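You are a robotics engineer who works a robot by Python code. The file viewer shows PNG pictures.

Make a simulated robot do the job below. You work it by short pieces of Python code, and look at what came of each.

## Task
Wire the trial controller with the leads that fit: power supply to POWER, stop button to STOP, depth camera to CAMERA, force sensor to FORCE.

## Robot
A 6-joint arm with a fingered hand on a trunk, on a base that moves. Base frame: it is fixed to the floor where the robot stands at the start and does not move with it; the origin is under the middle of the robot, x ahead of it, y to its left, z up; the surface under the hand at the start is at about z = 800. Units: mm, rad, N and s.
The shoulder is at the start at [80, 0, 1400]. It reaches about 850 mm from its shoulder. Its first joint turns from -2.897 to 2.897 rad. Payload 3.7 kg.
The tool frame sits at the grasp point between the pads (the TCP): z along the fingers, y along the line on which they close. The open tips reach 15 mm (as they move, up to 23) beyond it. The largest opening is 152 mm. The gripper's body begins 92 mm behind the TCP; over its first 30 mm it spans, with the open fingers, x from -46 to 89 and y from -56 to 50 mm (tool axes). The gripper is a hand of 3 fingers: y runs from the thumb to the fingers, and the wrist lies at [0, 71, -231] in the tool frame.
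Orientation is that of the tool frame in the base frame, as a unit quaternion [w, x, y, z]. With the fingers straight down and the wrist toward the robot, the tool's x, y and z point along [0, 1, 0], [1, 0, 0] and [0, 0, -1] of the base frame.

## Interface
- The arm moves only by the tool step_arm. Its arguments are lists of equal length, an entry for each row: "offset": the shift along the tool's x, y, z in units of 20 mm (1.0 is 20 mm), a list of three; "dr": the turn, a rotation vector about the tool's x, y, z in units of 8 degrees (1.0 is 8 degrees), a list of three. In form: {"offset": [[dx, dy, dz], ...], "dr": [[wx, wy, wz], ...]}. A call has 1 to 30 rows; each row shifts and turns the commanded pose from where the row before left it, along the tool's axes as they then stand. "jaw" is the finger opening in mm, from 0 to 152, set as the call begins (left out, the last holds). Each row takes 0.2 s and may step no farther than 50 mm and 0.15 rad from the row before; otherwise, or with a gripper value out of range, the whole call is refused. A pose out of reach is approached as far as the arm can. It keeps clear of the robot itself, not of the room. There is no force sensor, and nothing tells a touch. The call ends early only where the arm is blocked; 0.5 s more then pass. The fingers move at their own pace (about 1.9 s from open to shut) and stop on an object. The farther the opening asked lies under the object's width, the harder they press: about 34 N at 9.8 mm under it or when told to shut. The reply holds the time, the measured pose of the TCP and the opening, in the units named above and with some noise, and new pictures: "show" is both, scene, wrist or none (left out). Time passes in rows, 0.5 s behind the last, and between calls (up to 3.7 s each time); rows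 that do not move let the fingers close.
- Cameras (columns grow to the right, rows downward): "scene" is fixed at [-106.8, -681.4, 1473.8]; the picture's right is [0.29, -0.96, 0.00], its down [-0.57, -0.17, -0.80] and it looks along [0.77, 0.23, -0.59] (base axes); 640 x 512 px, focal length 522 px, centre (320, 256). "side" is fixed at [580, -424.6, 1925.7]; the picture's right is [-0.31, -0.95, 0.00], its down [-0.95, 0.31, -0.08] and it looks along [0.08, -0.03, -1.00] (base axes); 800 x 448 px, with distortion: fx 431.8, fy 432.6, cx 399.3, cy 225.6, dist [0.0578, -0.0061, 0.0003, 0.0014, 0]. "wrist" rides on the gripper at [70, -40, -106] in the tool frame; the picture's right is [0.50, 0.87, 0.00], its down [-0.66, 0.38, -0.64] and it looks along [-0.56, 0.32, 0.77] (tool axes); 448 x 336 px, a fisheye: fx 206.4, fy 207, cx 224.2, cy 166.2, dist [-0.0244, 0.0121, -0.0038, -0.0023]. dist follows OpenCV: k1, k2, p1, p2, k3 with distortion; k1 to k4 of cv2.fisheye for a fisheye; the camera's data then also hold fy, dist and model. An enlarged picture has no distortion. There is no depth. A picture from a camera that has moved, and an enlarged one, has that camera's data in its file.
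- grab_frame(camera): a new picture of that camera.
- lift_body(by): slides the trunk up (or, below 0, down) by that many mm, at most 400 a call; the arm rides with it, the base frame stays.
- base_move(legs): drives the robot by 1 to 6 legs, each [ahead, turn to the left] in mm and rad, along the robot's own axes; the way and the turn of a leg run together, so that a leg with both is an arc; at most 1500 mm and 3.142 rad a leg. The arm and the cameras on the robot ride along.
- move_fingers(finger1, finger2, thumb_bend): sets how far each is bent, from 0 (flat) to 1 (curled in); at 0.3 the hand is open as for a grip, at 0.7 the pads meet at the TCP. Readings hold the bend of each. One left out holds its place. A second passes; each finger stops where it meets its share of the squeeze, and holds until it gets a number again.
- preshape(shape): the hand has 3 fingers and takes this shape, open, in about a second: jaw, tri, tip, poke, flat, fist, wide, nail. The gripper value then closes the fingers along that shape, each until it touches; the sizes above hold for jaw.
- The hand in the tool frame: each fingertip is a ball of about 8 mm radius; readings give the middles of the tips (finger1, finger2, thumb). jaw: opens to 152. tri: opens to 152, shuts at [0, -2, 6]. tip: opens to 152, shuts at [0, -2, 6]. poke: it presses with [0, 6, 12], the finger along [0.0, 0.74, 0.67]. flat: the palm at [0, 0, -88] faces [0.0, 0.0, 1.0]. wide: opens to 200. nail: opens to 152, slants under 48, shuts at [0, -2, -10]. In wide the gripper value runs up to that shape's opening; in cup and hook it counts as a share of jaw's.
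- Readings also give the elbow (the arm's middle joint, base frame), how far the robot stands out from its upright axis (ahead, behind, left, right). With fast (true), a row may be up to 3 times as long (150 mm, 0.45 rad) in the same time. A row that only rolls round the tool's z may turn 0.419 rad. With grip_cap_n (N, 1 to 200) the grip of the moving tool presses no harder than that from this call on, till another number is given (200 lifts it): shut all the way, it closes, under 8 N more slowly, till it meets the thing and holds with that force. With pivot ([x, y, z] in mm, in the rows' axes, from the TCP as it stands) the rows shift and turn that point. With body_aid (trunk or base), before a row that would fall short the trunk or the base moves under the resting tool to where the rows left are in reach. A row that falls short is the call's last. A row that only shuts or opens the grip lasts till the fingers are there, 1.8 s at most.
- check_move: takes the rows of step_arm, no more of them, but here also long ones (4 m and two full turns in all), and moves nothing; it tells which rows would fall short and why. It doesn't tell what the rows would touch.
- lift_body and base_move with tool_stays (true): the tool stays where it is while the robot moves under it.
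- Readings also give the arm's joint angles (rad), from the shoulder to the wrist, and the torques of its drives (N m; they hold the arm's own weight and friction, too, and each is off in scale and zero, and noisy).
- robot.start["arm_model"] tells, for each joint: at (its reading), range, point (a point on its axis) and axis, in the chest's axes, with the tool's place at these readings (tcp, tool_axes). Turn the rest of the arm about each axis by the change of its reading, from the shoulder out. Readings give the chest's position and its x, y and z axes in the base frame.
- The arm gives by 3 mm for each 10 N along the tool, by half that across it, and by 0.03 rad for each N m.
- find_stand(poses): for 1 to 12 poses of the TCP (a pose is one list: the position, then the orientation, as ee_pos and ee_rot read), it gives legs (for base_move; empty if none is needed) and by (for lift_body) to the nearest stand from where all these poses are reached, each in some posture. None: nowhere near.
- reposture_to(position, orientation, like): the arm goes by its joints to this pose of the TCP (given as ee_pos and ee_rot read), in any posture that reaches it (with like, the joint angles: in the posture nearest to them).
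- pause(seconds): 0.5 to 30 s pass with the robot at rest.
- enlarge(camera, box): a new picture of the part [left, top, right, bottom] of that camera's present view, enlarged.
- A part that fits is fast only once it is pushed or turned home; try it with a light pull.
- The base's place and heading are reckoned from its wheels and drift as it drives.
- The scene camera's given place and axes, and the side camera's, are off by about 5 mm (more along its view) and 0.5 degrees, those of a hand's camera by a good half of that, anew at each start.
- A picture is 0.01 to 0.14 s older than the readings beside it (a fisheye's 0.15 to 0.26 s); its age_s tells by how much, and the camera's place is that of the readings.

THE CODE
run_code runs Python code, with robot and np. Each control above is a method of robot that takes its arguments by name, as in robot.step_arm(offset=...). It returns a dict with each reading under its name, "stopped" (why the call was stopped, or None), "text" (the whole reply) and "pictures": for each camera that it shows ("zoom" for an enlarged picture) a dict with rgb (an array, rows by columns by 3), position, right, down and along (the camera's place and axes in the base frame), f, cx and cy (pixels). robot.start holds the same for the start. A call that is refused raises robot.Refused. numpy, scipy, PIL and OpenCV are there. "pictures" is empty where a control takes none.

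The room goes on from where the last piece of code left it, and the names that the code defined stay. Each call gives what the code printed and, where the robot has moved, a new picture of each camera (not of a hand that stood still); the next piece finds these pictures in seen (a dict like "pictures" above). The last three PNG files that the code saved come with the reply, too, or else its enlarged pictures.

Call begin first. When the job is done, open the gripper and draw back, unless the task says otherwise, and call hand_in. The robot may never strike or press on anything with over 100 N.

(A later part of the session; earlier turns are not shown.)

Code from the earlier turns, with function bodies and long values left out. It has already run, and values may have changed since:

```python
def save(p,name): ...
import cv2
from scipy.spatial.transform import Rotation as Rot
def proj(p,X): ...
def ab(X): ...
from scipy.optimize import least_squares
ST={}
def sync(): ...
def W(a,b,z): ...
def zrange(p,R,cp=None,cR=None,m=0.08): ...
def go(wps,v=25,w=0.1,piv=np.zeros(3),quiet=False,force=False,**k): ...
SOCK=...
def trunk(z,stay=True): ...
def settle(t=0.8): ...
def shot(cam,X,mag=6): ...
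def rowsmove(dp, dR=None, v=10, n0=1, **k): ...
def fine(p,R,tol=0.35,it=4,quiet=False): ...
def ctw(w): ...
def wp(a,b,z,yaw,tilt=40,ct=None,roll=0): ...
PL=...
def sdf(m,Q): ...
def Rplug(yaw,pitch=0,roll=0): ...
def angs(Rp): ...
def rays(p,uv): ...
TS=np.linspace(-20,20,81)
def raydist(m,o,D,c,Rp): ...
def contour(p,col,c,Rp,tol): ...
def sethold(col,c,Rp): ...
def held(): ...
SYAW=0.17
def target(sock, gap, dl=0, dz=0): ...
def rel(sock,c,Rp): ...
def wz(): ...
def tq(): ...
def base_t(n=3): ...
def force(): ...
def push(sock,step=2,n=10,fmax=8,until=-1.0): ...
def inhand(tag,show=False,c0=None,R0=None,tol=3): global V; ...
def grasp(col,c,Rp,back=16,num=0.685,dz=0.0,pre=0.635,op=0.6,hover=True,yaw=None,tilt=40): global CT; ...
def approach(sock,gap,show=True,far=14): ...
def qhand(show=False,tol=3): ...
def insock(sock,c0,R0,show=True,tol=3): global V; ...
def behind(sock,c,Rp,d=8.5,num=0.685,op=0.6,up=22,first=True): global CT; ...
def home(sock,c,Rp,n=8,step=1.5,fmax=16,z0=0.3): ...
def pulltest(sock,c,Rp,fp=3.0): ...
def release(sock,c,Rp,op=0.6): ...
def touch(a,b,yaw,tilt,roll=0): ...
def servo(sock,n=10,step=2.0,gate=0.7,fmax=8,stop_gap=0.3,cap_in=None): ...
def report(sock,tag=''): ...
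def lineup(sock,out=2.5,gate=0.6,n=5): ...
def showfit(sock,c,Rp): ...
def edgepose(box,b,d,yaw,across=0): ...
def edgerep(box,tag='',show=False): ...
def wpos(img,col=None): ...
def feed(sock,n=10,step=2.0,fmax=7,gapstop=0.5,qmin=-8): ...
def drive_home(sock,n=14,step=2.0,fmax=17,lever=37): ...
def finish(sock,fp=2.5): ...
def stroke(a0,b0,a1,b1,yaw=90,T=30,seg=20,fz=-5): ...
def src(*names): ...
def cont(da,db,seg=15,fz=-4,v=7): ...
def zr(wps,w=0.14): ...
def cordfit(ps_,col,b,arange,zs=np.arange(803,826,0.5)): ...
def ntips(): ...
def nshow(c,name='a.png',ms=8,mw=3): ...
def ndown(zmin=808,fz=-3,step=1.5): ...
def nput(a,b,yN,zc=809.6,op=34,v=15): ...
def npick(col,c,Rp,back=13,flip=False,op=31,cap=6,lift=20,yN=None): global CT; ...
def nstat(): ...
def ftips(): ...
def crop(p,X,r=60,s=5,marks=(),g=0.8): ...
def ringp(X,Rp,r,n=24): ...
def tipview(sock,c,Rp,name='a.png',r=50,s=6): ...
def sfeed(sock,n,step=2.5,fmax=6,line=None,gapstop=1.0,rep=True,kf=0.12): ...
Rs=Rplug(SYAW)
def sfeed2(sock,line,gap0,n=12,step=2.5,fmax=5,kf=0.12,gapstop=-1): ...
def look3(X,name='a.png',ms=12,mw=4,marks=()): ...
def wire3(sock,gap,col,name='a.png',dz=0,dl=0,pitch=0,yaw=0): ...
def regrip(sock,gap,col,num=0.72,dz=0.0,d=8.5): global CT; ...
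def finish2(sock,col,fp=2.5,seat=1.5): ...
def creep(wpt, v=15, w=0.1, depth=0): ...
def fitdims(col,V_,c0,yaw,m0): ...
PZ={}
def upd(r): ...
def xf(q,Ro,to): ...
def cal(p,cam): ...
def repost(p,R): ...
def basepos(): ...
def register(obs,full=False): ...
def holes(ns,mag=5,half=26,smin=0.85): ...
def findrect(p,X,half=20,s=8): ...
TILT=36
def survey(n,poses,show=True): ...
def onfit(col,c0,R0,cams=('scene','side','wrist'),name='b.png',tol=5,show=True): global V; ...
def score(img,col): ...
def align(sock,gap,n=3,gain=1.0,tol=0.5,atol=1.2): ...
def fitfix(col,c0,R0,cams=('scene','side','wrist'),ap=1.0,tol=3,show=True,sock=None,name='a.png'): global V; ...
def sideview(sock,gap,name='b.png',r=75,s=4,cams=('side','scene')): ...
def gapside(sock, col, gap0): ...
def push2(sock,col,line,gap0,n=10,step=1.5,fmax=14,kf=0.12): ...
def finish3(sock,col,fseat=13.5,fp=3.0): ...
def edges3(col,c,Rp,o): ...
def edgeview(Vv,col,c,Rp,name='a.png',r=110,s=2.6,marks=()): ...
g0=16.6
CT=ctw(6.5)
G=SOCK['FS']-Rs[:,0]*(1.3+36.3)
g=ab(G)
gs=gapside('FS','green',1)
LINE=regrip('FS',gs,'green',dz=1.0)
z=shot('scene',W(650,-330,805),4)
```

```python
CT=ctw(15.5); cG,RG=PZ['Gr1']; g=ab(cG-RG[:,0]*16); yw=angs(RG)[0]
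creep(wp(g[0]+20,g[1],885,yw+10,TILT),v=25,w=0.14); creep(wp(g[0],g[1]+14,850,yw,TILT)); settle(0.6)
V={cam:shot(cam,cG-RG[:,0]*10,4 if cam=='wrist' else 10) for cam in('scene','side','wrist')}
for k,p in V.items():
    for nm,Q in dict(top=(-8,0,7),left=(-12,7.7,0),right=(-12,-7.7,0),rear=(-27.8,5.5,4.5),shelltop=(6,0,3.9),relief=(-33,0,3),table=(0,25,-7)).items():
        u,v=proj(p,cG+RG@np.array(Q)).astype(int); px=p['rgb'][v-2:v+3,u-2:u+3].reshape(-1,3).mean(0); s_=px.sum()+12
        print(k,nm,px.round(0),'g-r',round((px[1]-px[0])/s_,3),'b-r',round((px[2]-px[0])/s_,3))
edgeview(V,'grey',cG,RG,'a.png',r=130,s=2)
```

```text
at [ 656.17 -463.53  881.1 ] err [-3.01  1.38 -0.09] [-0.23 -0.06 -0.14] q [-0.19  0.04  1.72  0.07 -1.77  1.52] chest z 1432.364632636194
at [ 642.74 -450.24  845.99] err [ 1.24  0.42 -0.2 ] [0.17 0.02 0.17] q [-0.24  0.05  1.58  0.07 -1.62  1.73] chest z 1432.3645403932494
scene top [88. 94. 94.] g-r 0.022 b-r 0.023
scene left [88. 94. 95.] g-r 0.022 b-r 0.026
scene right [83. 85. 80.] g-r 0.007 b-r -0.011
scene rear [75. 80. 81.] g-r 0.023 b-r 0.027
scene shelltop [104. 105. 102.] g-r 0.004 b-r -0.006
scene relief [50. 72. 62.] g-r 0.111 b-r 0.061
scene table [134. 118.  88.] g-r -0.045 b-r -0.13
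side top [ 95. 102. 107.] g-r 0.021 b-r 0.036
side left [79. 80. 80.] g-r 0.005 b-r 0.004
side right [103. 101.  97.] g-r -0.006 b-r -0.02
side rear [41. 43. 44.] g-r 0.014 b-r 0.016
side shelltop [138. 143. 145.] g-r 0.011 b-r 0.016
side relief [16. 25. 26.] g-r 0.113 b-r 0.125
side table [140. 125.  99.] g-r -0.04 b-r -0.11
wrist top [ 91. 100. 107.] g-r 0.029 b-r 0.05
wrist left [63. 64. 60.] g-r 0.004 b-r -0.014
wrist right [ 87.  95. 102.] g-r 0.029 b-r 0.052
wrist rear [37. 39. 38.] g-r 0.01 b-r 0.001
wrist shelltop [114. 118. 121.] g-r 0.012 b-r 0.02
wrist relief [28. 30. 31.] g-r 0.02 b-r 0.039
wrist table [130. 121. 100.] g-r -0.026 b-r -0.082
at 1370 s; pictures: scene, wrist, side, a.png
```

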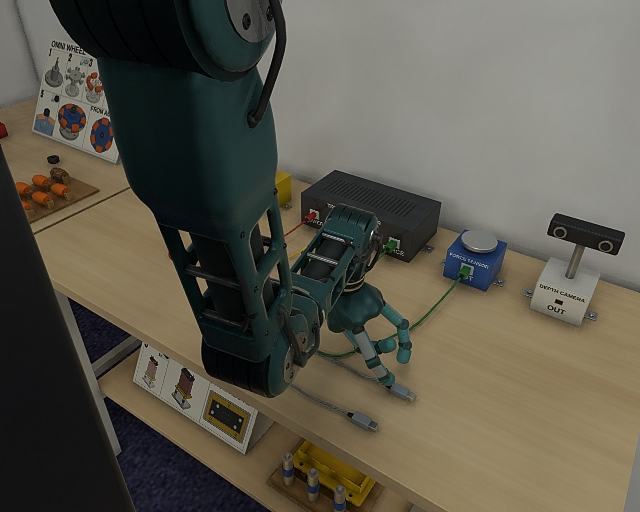

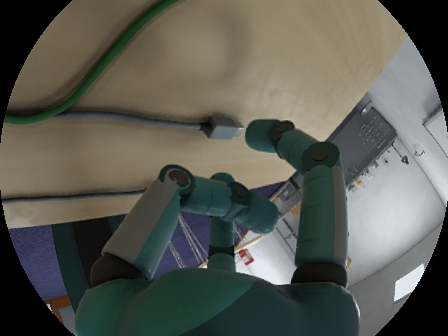

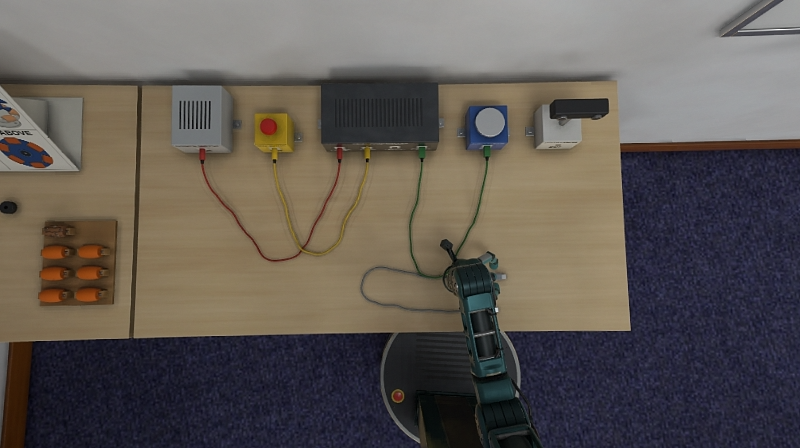

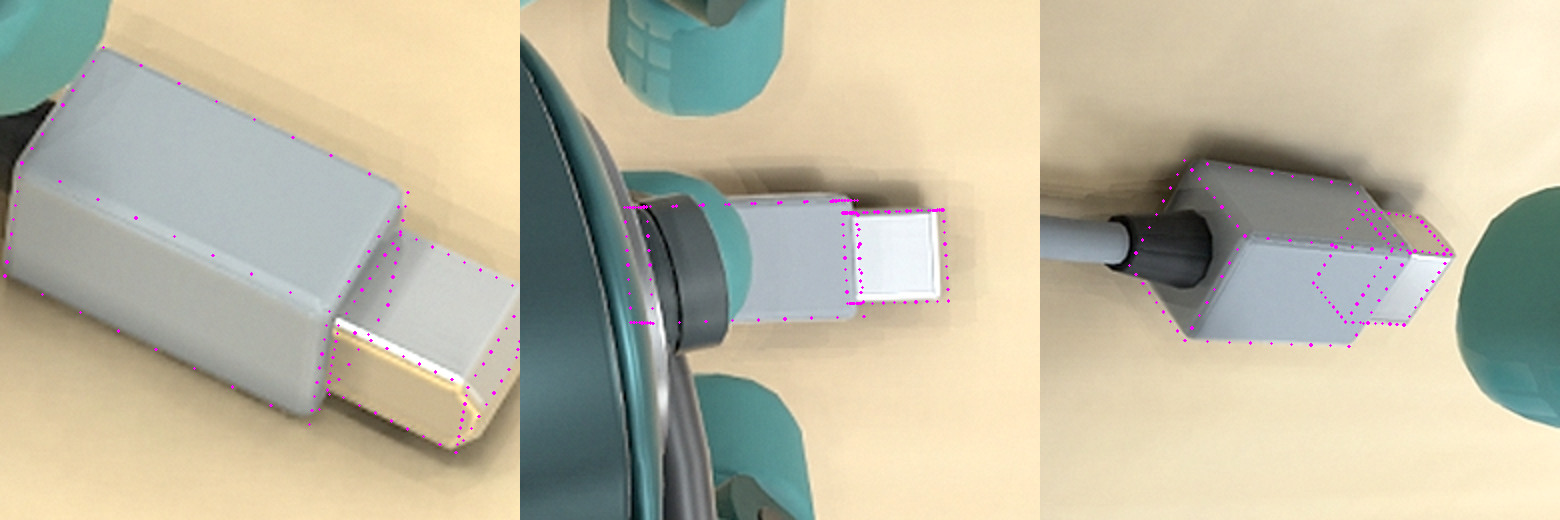

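```python
_sdf0=sdf; _contour0=contour; _score2=score
def sdf(m,Q):
    d0=_sdf0(m,Q)
    if not m.get('full'): return d0
    D=np.stack([np.abs(Q[...,0]-5)-(m['pin']-5)+1.0,np.abs(Q[...,1])-m['pw']/2+0.6,np.abs(Q[...,2])-m['ph']/2+0.6],-1)
    d1=np.linalg.norm(np.maximum(D,0),axis=-1)+np.minimum(D.max(-1),0)-0.6
    t=np.clip((-Q[...,0]-m['len'])/10,0,1); D=np.stack([np.abs(Q[...,0]+m['len']+4)-6,np.hypot(Q[...,1],Q[...,2])-(4.1-1.1*t)],-1)
    d2=np.linalg.norm(np.maximum(D,0),axis=-1)+np.minimum(D.max(-1),0)
    return np.minimum(d0,np.minimum(d1,d2))
def score(img,col):
    if col!='grey': return _score2(img,col)
    f=cv2.GaussianBlur(img.astype(np.float32),(0,0),1.0); r,g,b=f[...,0],f[...,1],f[...,2]; s=r+g+b+12
    return np.minimum((b-r)/s+0.042,0.058-(g-r)/s)
def contour(p,col,c,Rp,tol):
    if col!='grey': return _contour0(p,col,c,Rp,tol)
    mask=cv2.morphologyEx((score(p['rgb'],col)>0).astype(np.uint8),cv2.MORPH_OPEN,np.ones((5,5),np.uint8)); h,w=mask.shape
    cs=[x[:,0] for x in cv2.findContours(mask,cv2.RETR_EXTERNAL,cv2.CHAIN_APPROX_NONE)[0] if len(x)>60]
    if not cs: return np.zeros((0,2))
    cs=np.vstack(cs).astype(float)[::2]+0.5; u=proj(p,c-Rp[:,0]*12); rr=30*p['f']/np.linalg.norm(c-p['position'])
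    cs=cs[(np.linalg.norm(cs-u,axis=1)<rr)&(cs[:,0]>2)&(cs[:,0]<w-2)&(cs[:,1]>2)&(cs[:,1]<h-2)]
    if len(cs)==0: return cs
    dd=raydist(PL[col],p['position'],rays(p,cs),c,Rp); return cs[np.abs(dd)<tol]
PL['grey']['full']=True
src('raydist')
cG,RG=onfit('grey',cG,RG,tol=3)
```

```text
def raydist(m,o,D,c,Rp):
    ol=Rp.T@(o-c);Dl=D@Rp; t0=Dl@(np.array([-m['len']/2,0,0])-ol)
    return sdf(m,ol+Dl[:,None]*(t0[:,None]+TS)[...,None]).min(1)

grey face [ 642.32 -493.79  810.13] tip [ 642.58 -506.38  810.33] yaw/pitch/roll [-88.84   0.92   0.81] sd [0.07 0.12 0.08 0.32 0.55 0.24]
at 1370 s; pictures: b.png
```

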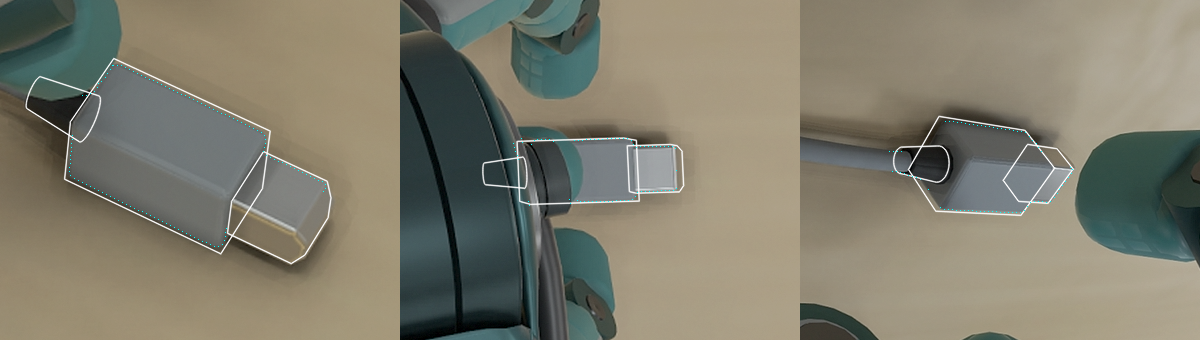

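```python
print(TS[[0,-1]],len(TS))
g=ab(cG-RG[:,0]*17); yw=angs(RG)[0]; creep(wp(g[0],g[1],838,yw,TILT))
c,Rp=grasp('grey',cG,RG,back=17,num=0.695,dz=-1.2,pre=0.625,tilt=TILT,hover=False)
rowsmove(W(0,0,15),v=3,n0=2); settle(0.5); c,Rp=inhand('lift',show=False)
c,Rp=fitfix('grey',c,Rplug(angs(Rp)[0],0,0),ap=0.7,show=False); sethold('grey',c,Rp); edgeview(V,'grey',c,Rp,'a.png',r=130,s=2)
creep(wp(600,-495,836,-92,TILT),v=10); ftips()
z=shot('side',W(660,-330,805),2.6); save(z,'b.png')
```

```text
[-20.  20.] 81
at [ 643.8  -463.99  835.5 ] err [ 2.09 -0.61  1.31] [ 0.12  0.09 -0.27] q [-0.19  0.05  1.55  0.07 -1.59  1.69] chest z 1432.364632636194
at [ 641.38 -462.69  816.3 ] err [-0.33  0.7   1.51] [-0.    0.17  0.06] q [-0.2   0.05  1.47  0.07 -1.51  1.68] chest z 1432.3644431822565
fine 2 [ 0.14 -2.41 -0.39] [ 0.09 -0.36 -0.13] q [-0.19  0.05  1.45  0.07 -1.49  1.68]
before pinch [-0.14 -3.02  0.4 ] [ 0.03  0.37 -0.04] [[20.0, 12.2, 5.8], [-19.9, 12.1, 5.8]]
pinched [ 1.56 -1.57 -9.28] [[12.9, 7.9, 10.1], [-14.2, 8.0, 10.0]] [0.65, 0.64, 1.0]
grey face [ 643.09 -493.04  809.86] tip [ 643.44 -505.63  810.09] yaw/pitch/roll [-88.41   1.06   2.14] sd [0.08 0.16 0.11 0.43 0.97 0.31]
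  > on table t 1379.8 tips in plug frame [-15.    -0.64   0.6 ] sep 27.1 tipz [10.1 10. ]
grey face [ 642.15 -493.26  822.59] tip [ 642.65 -505.84  823.16] yaw/pitch/roll [-87.74   2.59   0.21] sd [0.08 0.12 0.11 0.42 0.95 0.28]
  > lift t 1381.9 tips in plug frame [-16.09  -0.51   0.54] sep 28.1 tipz [10.9 10. ]
hold [ 0.8  21.09 19.88] [ 0.22  5.76 -1.54]
at [ 601.03 -483.54  832.12] err [ 0.56 -1.94 -0.07] [ 0.05 -0.13  0.4 ] q [-0.14 -0.07  1.67  0.07 -1.59  1.68] chest z 1431.1657823813316
sep 28.1 [10.9 10. ]
at 1383 s; pictures: scene, wrist, side, a.png, b.png
```

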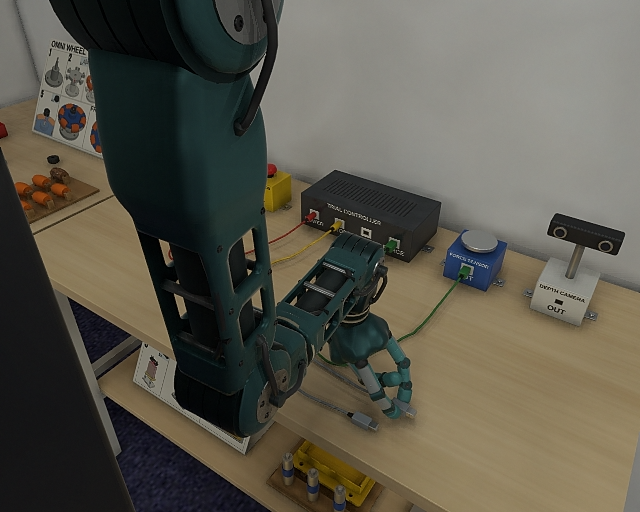

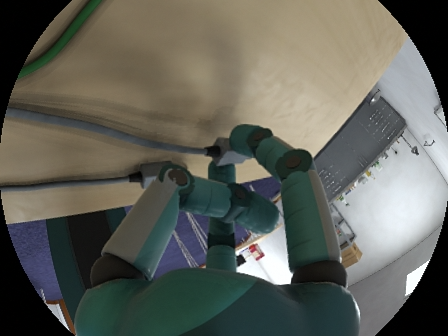

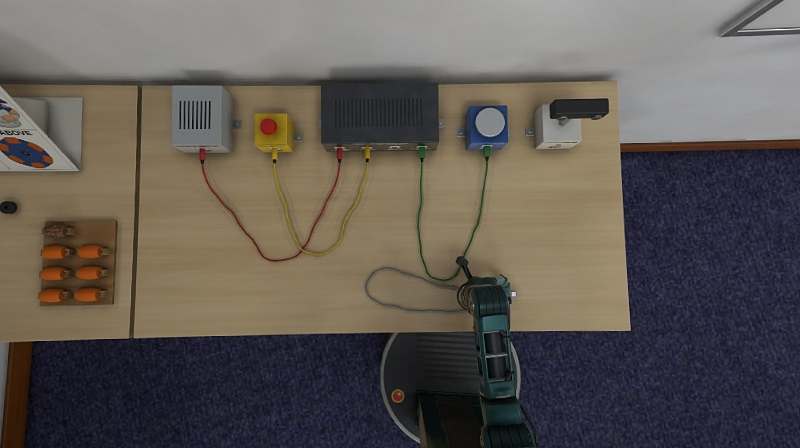

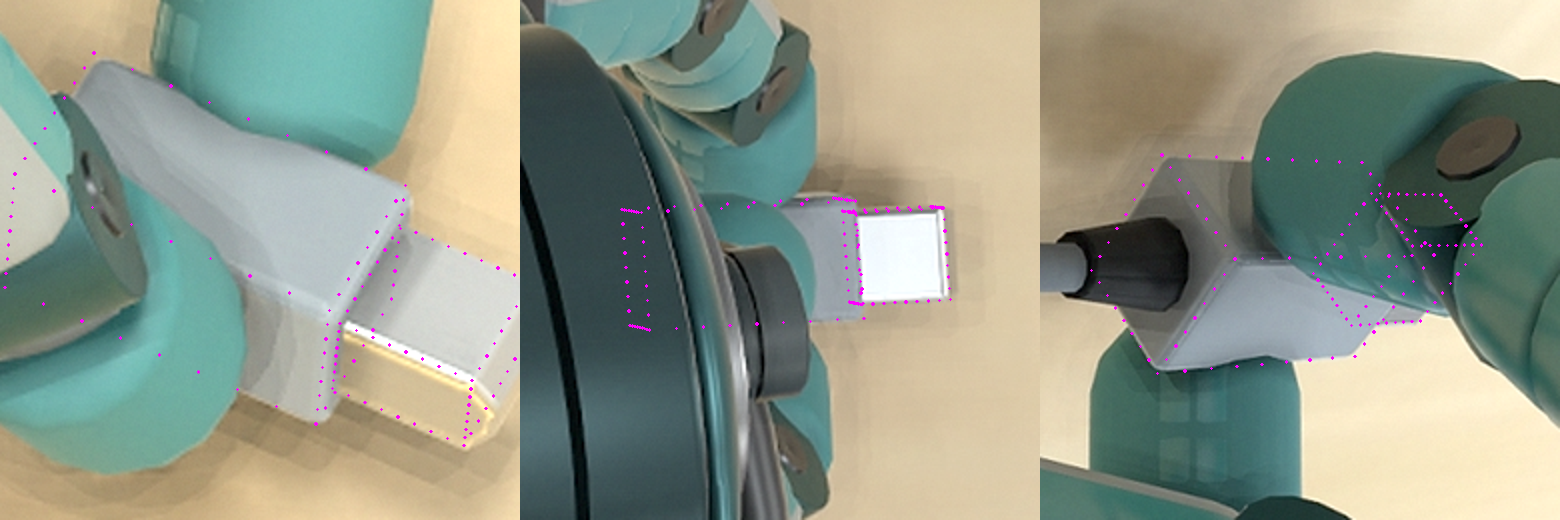

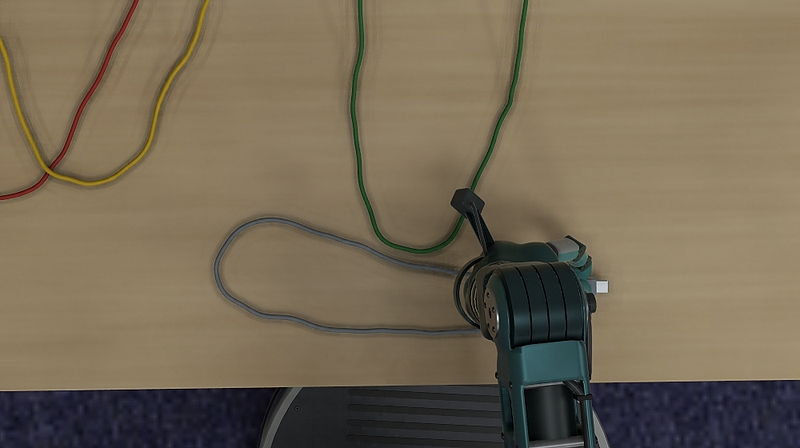

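```python
creep(wp(610,-380,850,-82,TILT),v=15); ftips()
creep(wp(650,-280,856,-60,TILT),v=15); ftips()
z=shot('side',W(680,-280,805),2.4); save(z,'b.png')
creep(wp(745,-232,850,-25,TILT),v=15); ftips()
creep(wp(850,-225,842,-2,TILT),v=15); ftips(); settle(0.6)
c,Rp=held(); c,Rp=fitfix('grey',c,Rp,cams=('side','wrist'),ap=1.5,show=False); print(ab(c-held()[0]),angs(Rp),angs(held()[1]))
edgeview(V,'grey',c,Rp,'a.png',r=130,s=2.4)
```

```text
at [ 608.81 -364.73  846.7 ] err [0.67 1.99 0.51] [-0.34  0.13 -0.35] q [-0.55  0.01  1.63  0.07 -1.62  1.92] chest z 1431.1654633127368
sep 28.1 [10.9 10. ]
at [ 643.56 -270.65  850.61] err [ 0.26 -2.27 -1.58] [ 0.12 -0.3  -0.22] q [-0.75  0.16  1.46  0.07 -1.61  1.74] chest z 1431.1653985054083
sep 28.1 [10.9 10. ]
at [ 731.54 -224.48  845.66] err [-1.3   1.85 -0.53] [0.02 0.08 0.21] q [-0.68  0.33  1.2   0.06 -1.57  1.05] chest z 1431.1655879593459
sep 28.1 [10.9 10. ]
trunk 1410.1645490349756 None err [-0.45 -0.88  1.3 ] [ 0.15 -0.01  0.05]
at [ 837.5  -226.    837.26] err [ 0.9  -1.46 -0.93] [-0.05  0.15 -0.01] q [-0.5   0.61  0.76  0.04 -1.44  0.47] chest z 1410.164578954616
sep 28.1 [10.9 10. ]
[ 0.25 -0.63  1.02] [ 0.5   4.54 -1.36] [-0.45  1.61 -0.24]
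at 1393 s; pictures: scene, wrist, side, b.png, a.png
```

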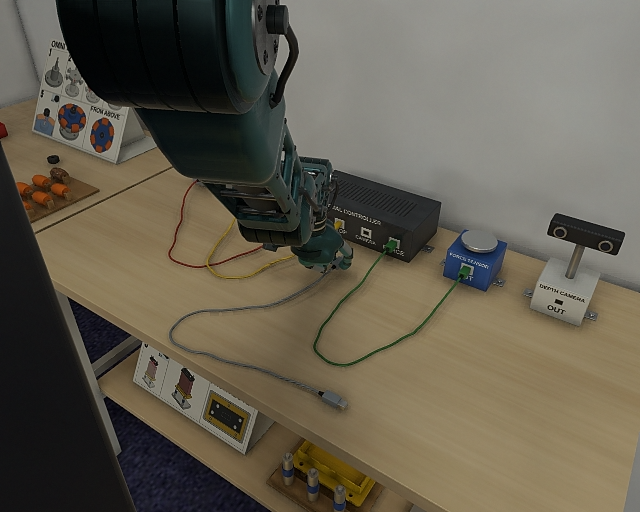

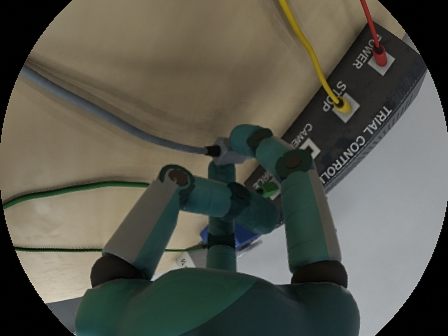

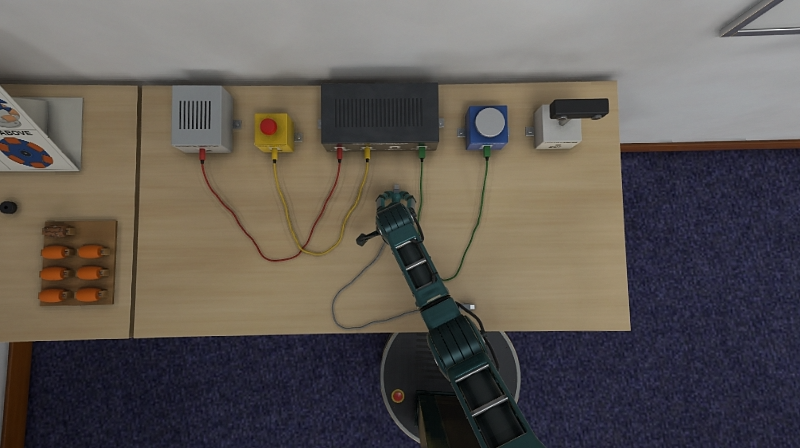

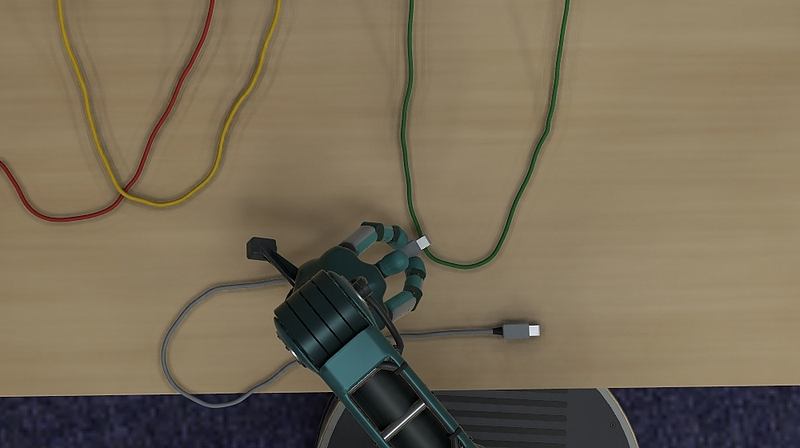

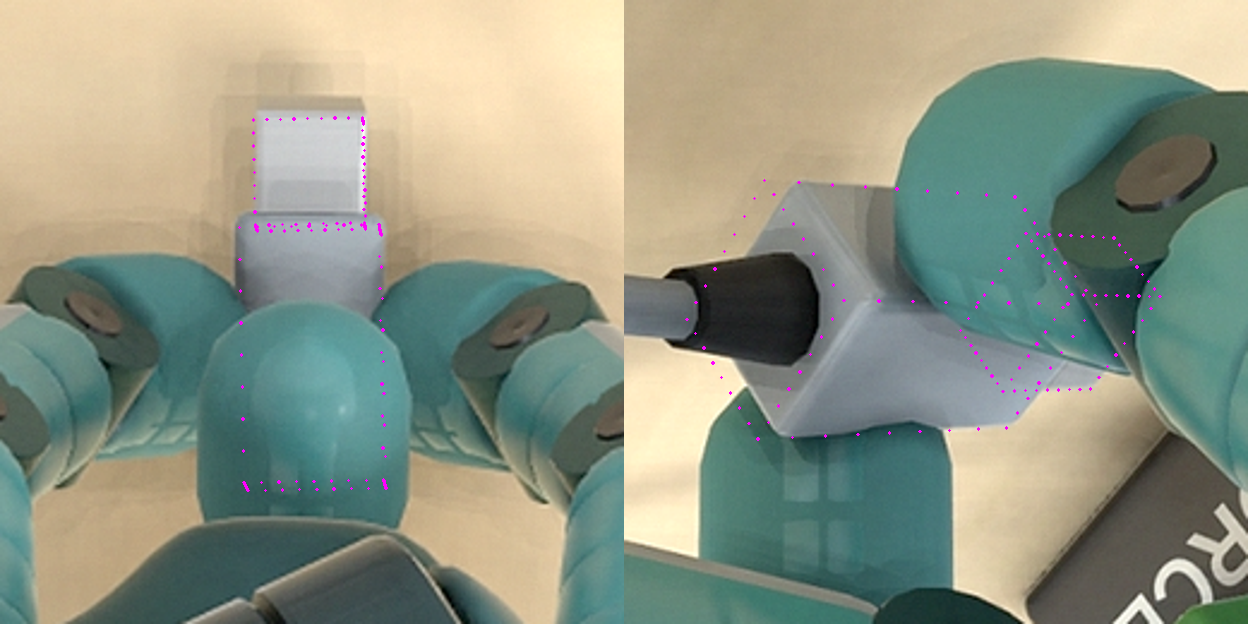

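```python
def pickfit(Vv,cref,Rref,picks,r=130,s=2.4,ap=2.0,col='grey'):
    m=PL[col]; e=0.45; ln,w,h=m['len']-e,m['w']/2-e,m['h']/2-e
    Q=dict(rbl=(-ln,w,-h),rtl=(-ln,w,h),rtr=(-ln,-w,h),ftr=(-e,-w,h),ftl=(-e,w,h),stl=(11.4,5.8,3.9),str=(11.4,-5.8,3.9),sbl=(0,5.8,3.9),sbr=(0,-5.8,3.9))
    ob=[]
    for i,(k,p) in enumerate(Vv.items()):
        u,v=proj(p,cref-Rref[:,0]*9); l=int(u-r);t=int(v-r)
        for nm,(x,y) in picks.get(k,{}).items(): ob.append((p,np.array(Q[nm]),np.array([l+(x-i*int(2*r*s))/s,t+y/s])))
    R0=held()[1]
    def pose(x): return cref+x[:3],Rot.from_rotvec(np.radians(x[3:])).as_matrix()@R0
    def res(x):
        cc,RR=pose(x); return np.concatenate([(proj(p,cc+RR@q)-uv)*np.linalg.norm(cc-p['position'])/p['f']/0.3 for p,q,uv in ob]+[x[3:]/ap,x[:3]/5])
    sl=least_squares(res,np.zeros(6)); cc,RR=pose(sl.x); print('res mm',(np.linalg.norm(sl.fun[:-6].reshape(-1,2),axis=1)*0.3).round(2),'vs held',ab(cc-held()[0]).round(1),angs(RR).round(1),'sd',np.sqrt(np.diag(np.linalg.inv(sl.jac.T@sl.jac))).round(2))
    return cc,RR
c2,R2=pickfit(V,c,Rp,dict(side=dict(stl=(259,111),str=(363,111)),wrist=dict(rbl=(797,182),rtl=(868,300),rtr=(781,435),ftr=(1012,426))))
edgeview(V,'grey',c2,R2,'a.png',r=130,s=2.4)
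```

```text
res mm [0.42 0.21 0.54 0.49 0.25 0.09] vs held [ 0.9 -0.3  1.5] [-1.9  2.9  0.3] sd [0.2  0.21 0.35 0.91 0.8  0.43]
at 1393 s; pictures: a.png
```

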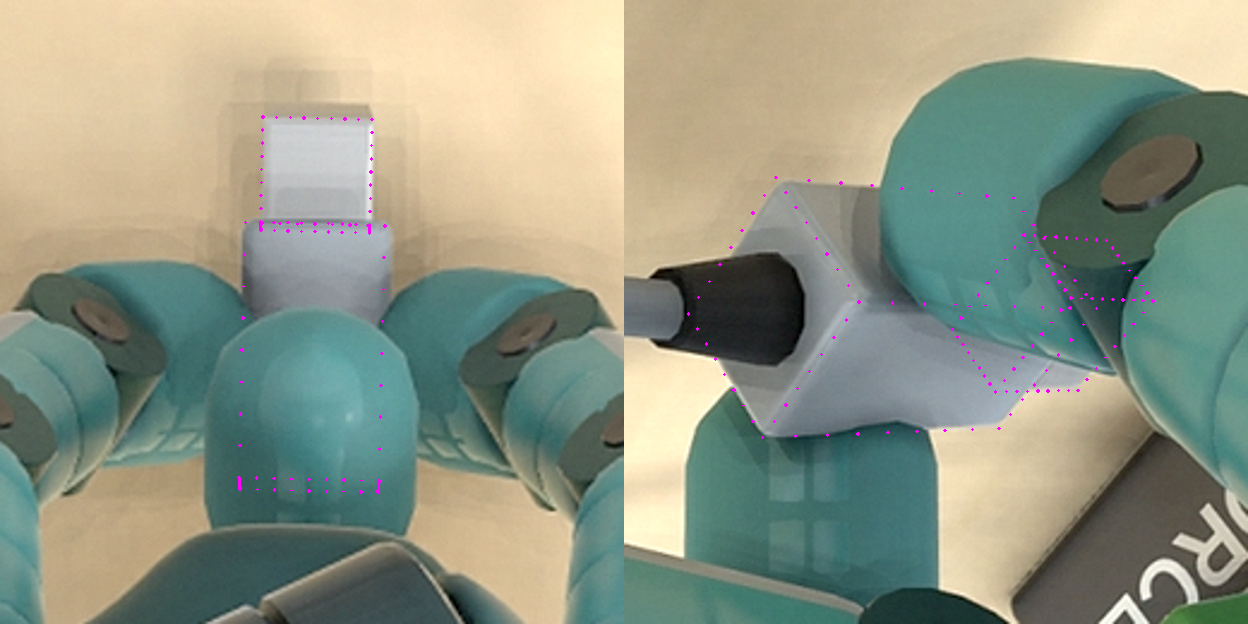

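```python
sethold('grey',c2+W(0,0,-0.4),Rplug(-0.7,1.5,0))
print([zrange(*target('CAM',gp),m=0.05) for gp in(60,19,6)])
creep(target('CAM',50),v=10); ftips()
p1,R1=target('CAM',19); creep((p1,R1),v=6); trunk(1228); sync(); settle(0.5); fine(p1,R1,tol=0.6); ftips(); base_t(2)
c,Rp=held(); V={cam:shot(cam,c-Rp[:,0]*10,4 if cam=='wrist' else 10) for cam in('scene','side','wrist')}
edgeview(V,'grey',c,Rp,'a.png',r=130,s=2.2,marks=[SOCK['CAM']]); print(rel('CAM',c,Rp))
sideview('CAM',19,cams=('side','wrist'))
```

```text
hold [ 0.49 22.47 19.55] [-0.02  5.64 -1.31]
[(np.int64(1260), np.int64(1380)), (np.int64(1210), np.int64(1310)), (np.int64(1180), np.int64(1280))]
trunk 1340.5650325989586 None err [ 0.69 -0.51  0.2 ] [0. 0. 0.]
at [ 894.05 -222.49  847.15] err [0.97 0.55 0.28] [ 0.13  0.18 -0.16] q [-0.46  0.83  0.66  0.04 -1.57  0.41] chest z 1340.56493787199
sep 28.1 [10.9 10. ]
trunk 1272.16462067907 None err [-0.66  0.1   0.9 ] [ 0.07 -0.09  0.09]
at [ 922.66 -225.89  846.46] err [-1.41 -2.93 -0.41] [ 0.19  0.08 -0.07] q [-0.43  0.94  0.69  0.04 -1.72  0.4 ] chest z 1272.0646830524906
trunk 1226.3651172670386 None err [-1.97 -2.17  0.69] [ 0.19  0.08 -0.07]
fine 3 [ 1.35  0.58 -0.42] [0.25 0.04 0.05] q [-0.44  0.95  0.84  0.04 -1.88  0.41]
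sep 28.1 [10.9 10. ]
(array([-17.72,   0.49,  -0.54]), array([-5.12,  0.5 , -0.55]), array([ 0.05, -0.04,  0.25]))
at 1406 s; pictures: scene, wrist, side, a.png, b.png
```

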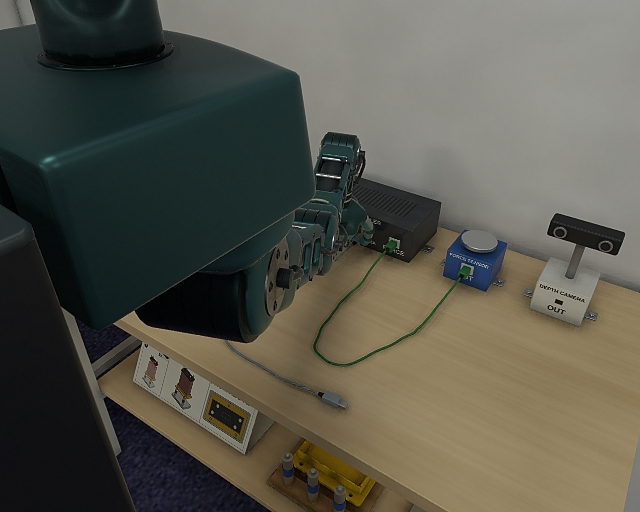

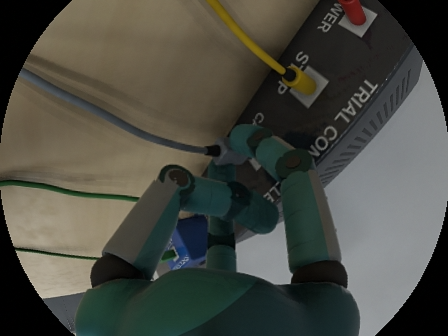

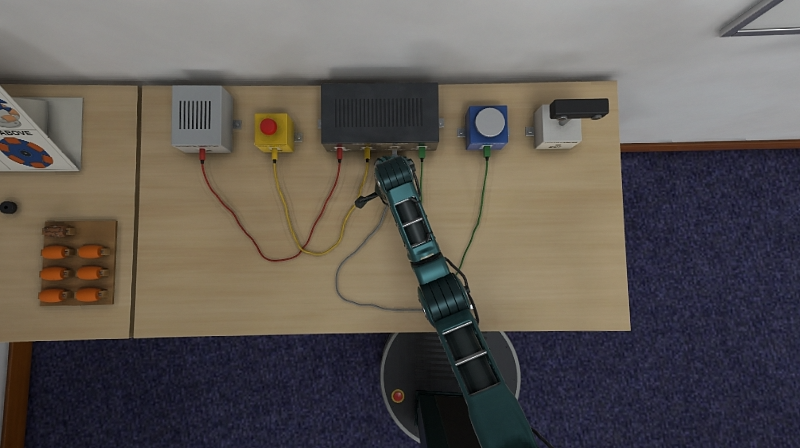

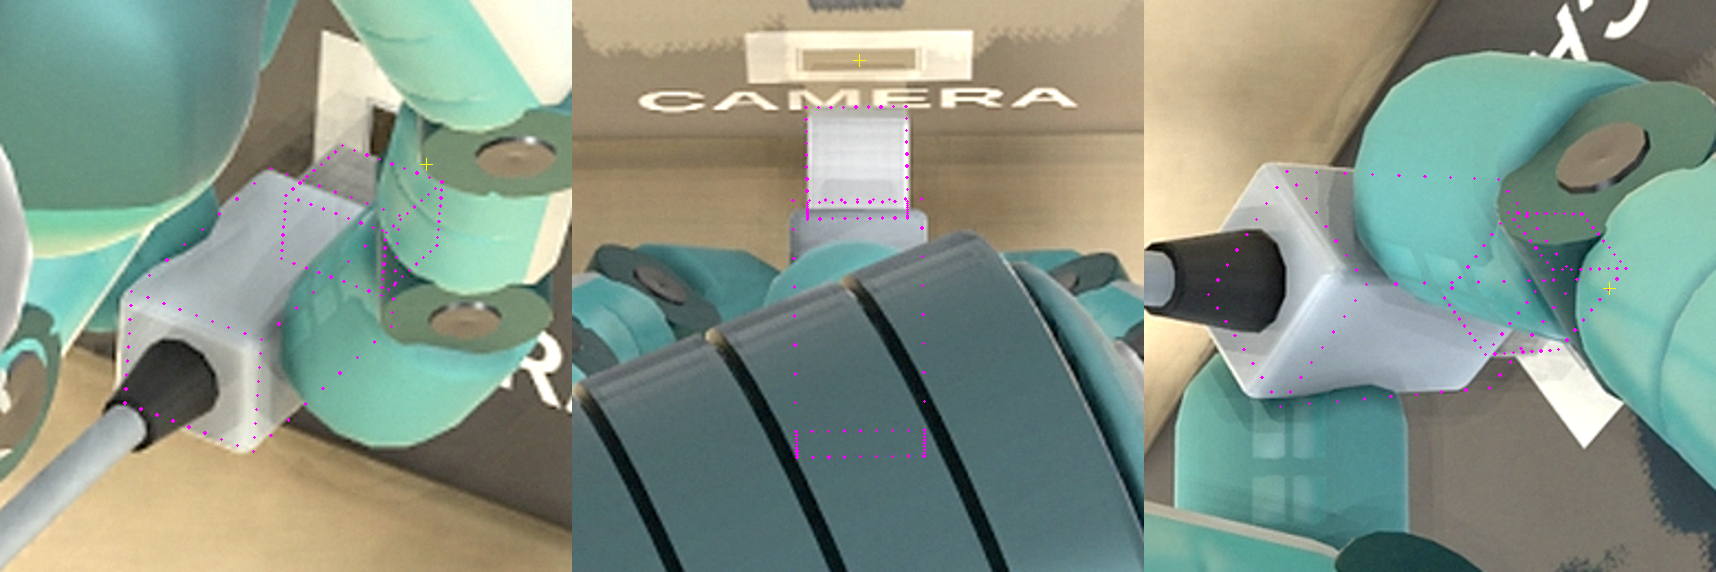

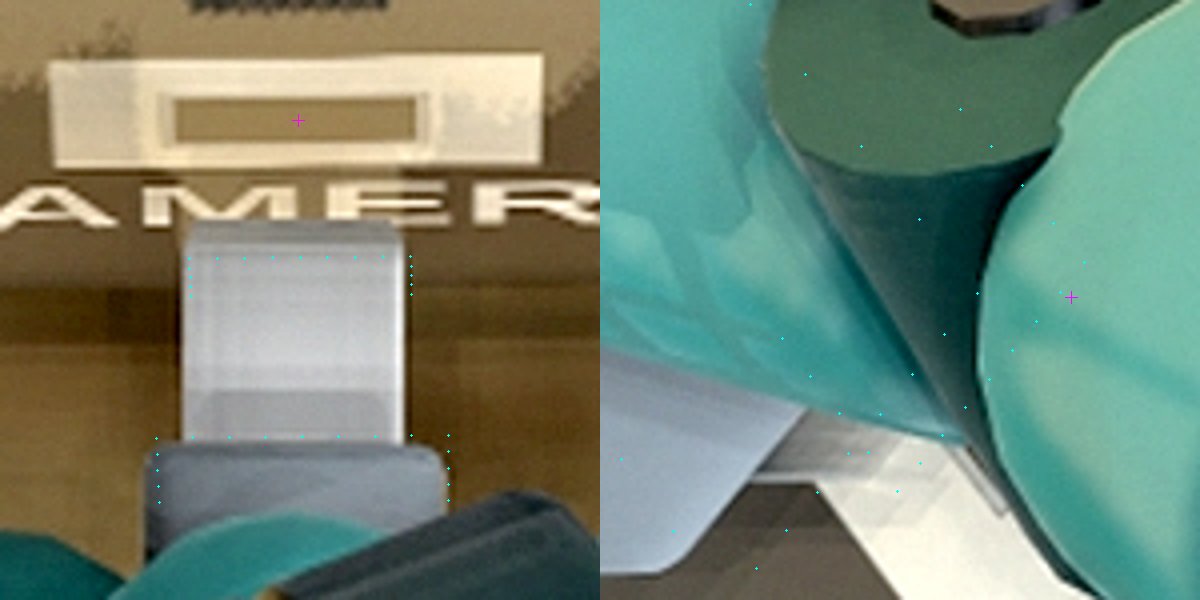

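```python
LINE=ST['p']+W(0,-0.2,0); g0=19.0
sfeed2('CAM',LINE,g0,n=9,step=1.6,fmax=4.0,gapstop=7.5)
sideview('CAM',8,name='a.png',cams=('side','wrist','scene')); print(ST['q'])
```

```text
0 gap 18.9 lat [-0.9  0.8] F [-1.1  0.2  1.6] sep 28.1 [10.9 10. ]
1 gap 17.2 lat [1.5 1.1] F [-0.4  0.1  0.9] sep 28.1 [10.9 10. ]
2 gap 16.5 lat [-0.1  0.5] F [ 0.2  0.4 -0.6] sep 28.1 [10.9 10. ]
3 gap 14.4 lat [-0.7  0.7] F [-0.4 -0.1  0.4] sep 28.1 [10.9 10. ]
4 gap 14.0 lat [ 0.  -0.3] F [-0.8  0.3  0.7] sep 28.1 [10.9 10. ]
5 gap 12.4 lat [ 1.2 -0.7] F [-0.8  0.6  1. ] sep 28.1 [10.9 10. ]
6 gap 11.1 lat [0.6 1.4] F [ 1.6 -0.3  0.4] sep 28.1 [10.9 10. ]
7 gap 10.1 lat [ 0.9 -0.2] F [ 3.1 -0.1  0.8] sep 26.7 [10.9  9.7]
8 gap 7.6 lat [-0.5 -0.3] F [2.8 0.  0.6] sep 26.7 [10.9  9.7]
[-0.43  1.02  0.68  0.04 -1.8   0.39]
at 1412 s; pictures: scene, wrist, side, a.png
```

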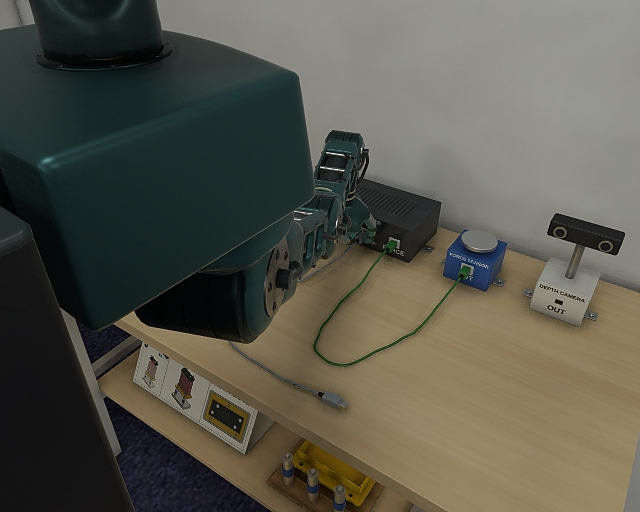

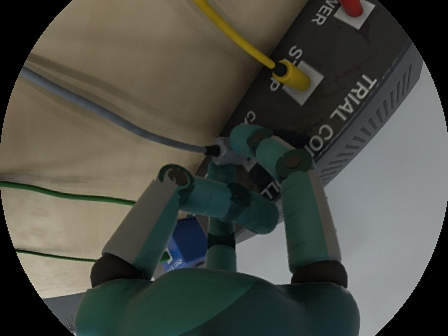

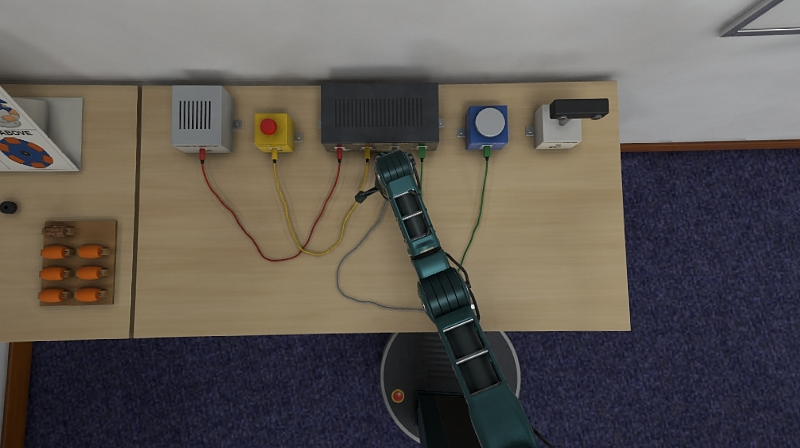

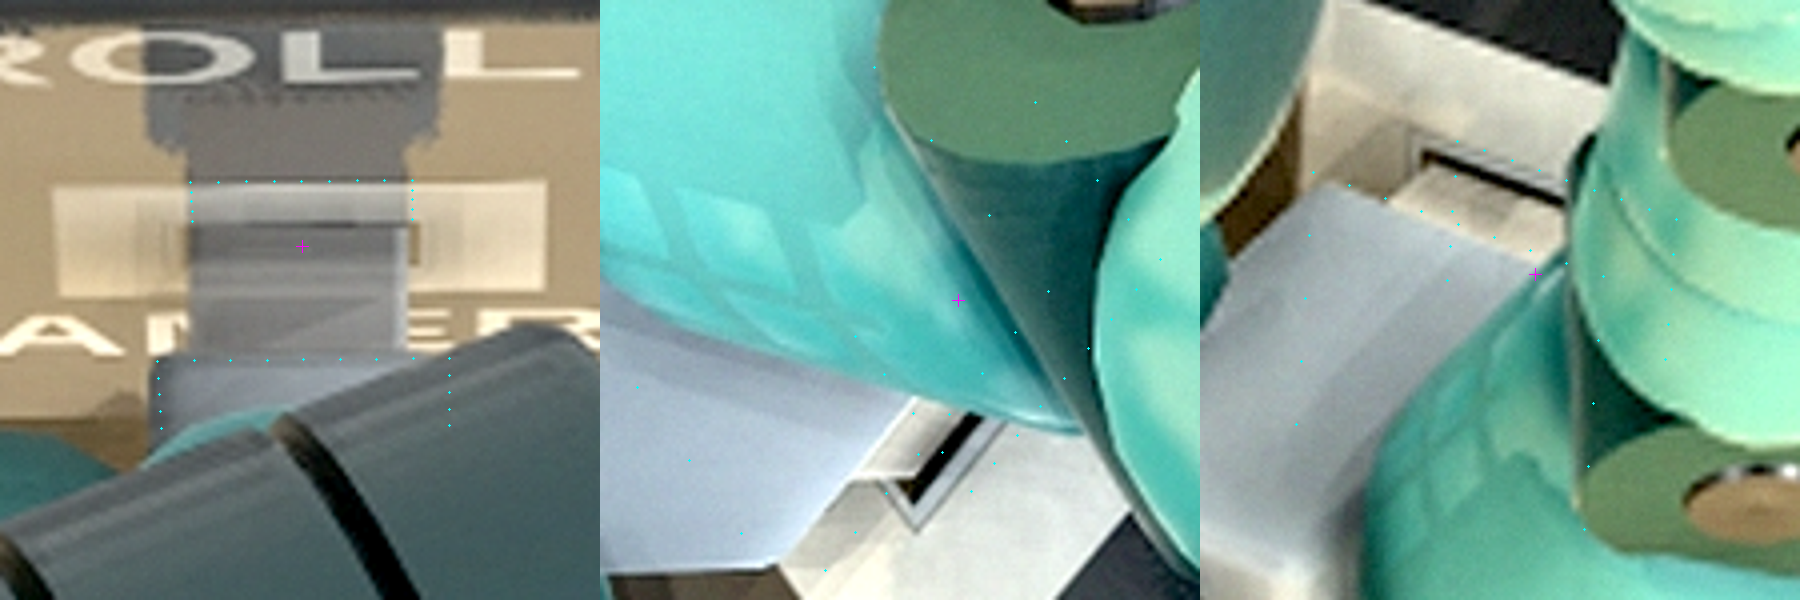

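```python
sfeed2('CAM',LINE,g0,n=4,step=1.5,fmax=6.5,gapstop=3.8); print(ST['q'])
rowsmove(-Rs[:,0]*3,n0=1); print(force())
upd(robot.move_fingers(finger1=0.6,finger2=0.6)); sync()
CT=ctw(6.5); G=SOCK['CAM']-Rs[:,0]*(5+36.3); g=ab(G)
go([wp(g[0]-1,g[1],g[2]+1,SYAW,40)],v=6,piv=CT); settle(0.5); print(ST['q'])
sideview('CAM',5,name='b.png',cams=('side','scene')); c,Rp=wire3('CAM',5,'grey')
```

```text
0 gap 5.8 lat [-0.6  1.2] F [3.3 0.2 0.8] sep 26.7 [10.9  9.7]
1 gap 6.4 lat [-0.3 -0.1] F [ 5.7  0.1 -0.3] sep 26.7 [10.9  9.7]
2 gap 4.7 lat [-0.6 -0.4] F [5.7 0.3 1.6] sep 26.7 [10.9  9.7]
3 gap 4.3 lat [-0.7 -0.9] F [ 7.5 -0.   0.3] sep 26.7 [10.9  9.7]
[-0.43  1.05  0.61  0.04 -1.76  0.39]
[4.11 0.11 0.78]
at [ 917.41 -223.28  841.15] err [-1.82 -0.13 -0.19] [-0.27  0.09  0.38] q [-0.46  0.82  1.06 -0.   -1.88  0.39] chest z 1224.1647419457395
[-0.46  0.82  1.06 -0.   -1.88  0.39]
at 1418 s; pictures: scene, wrist, side, b.png, a.png
```

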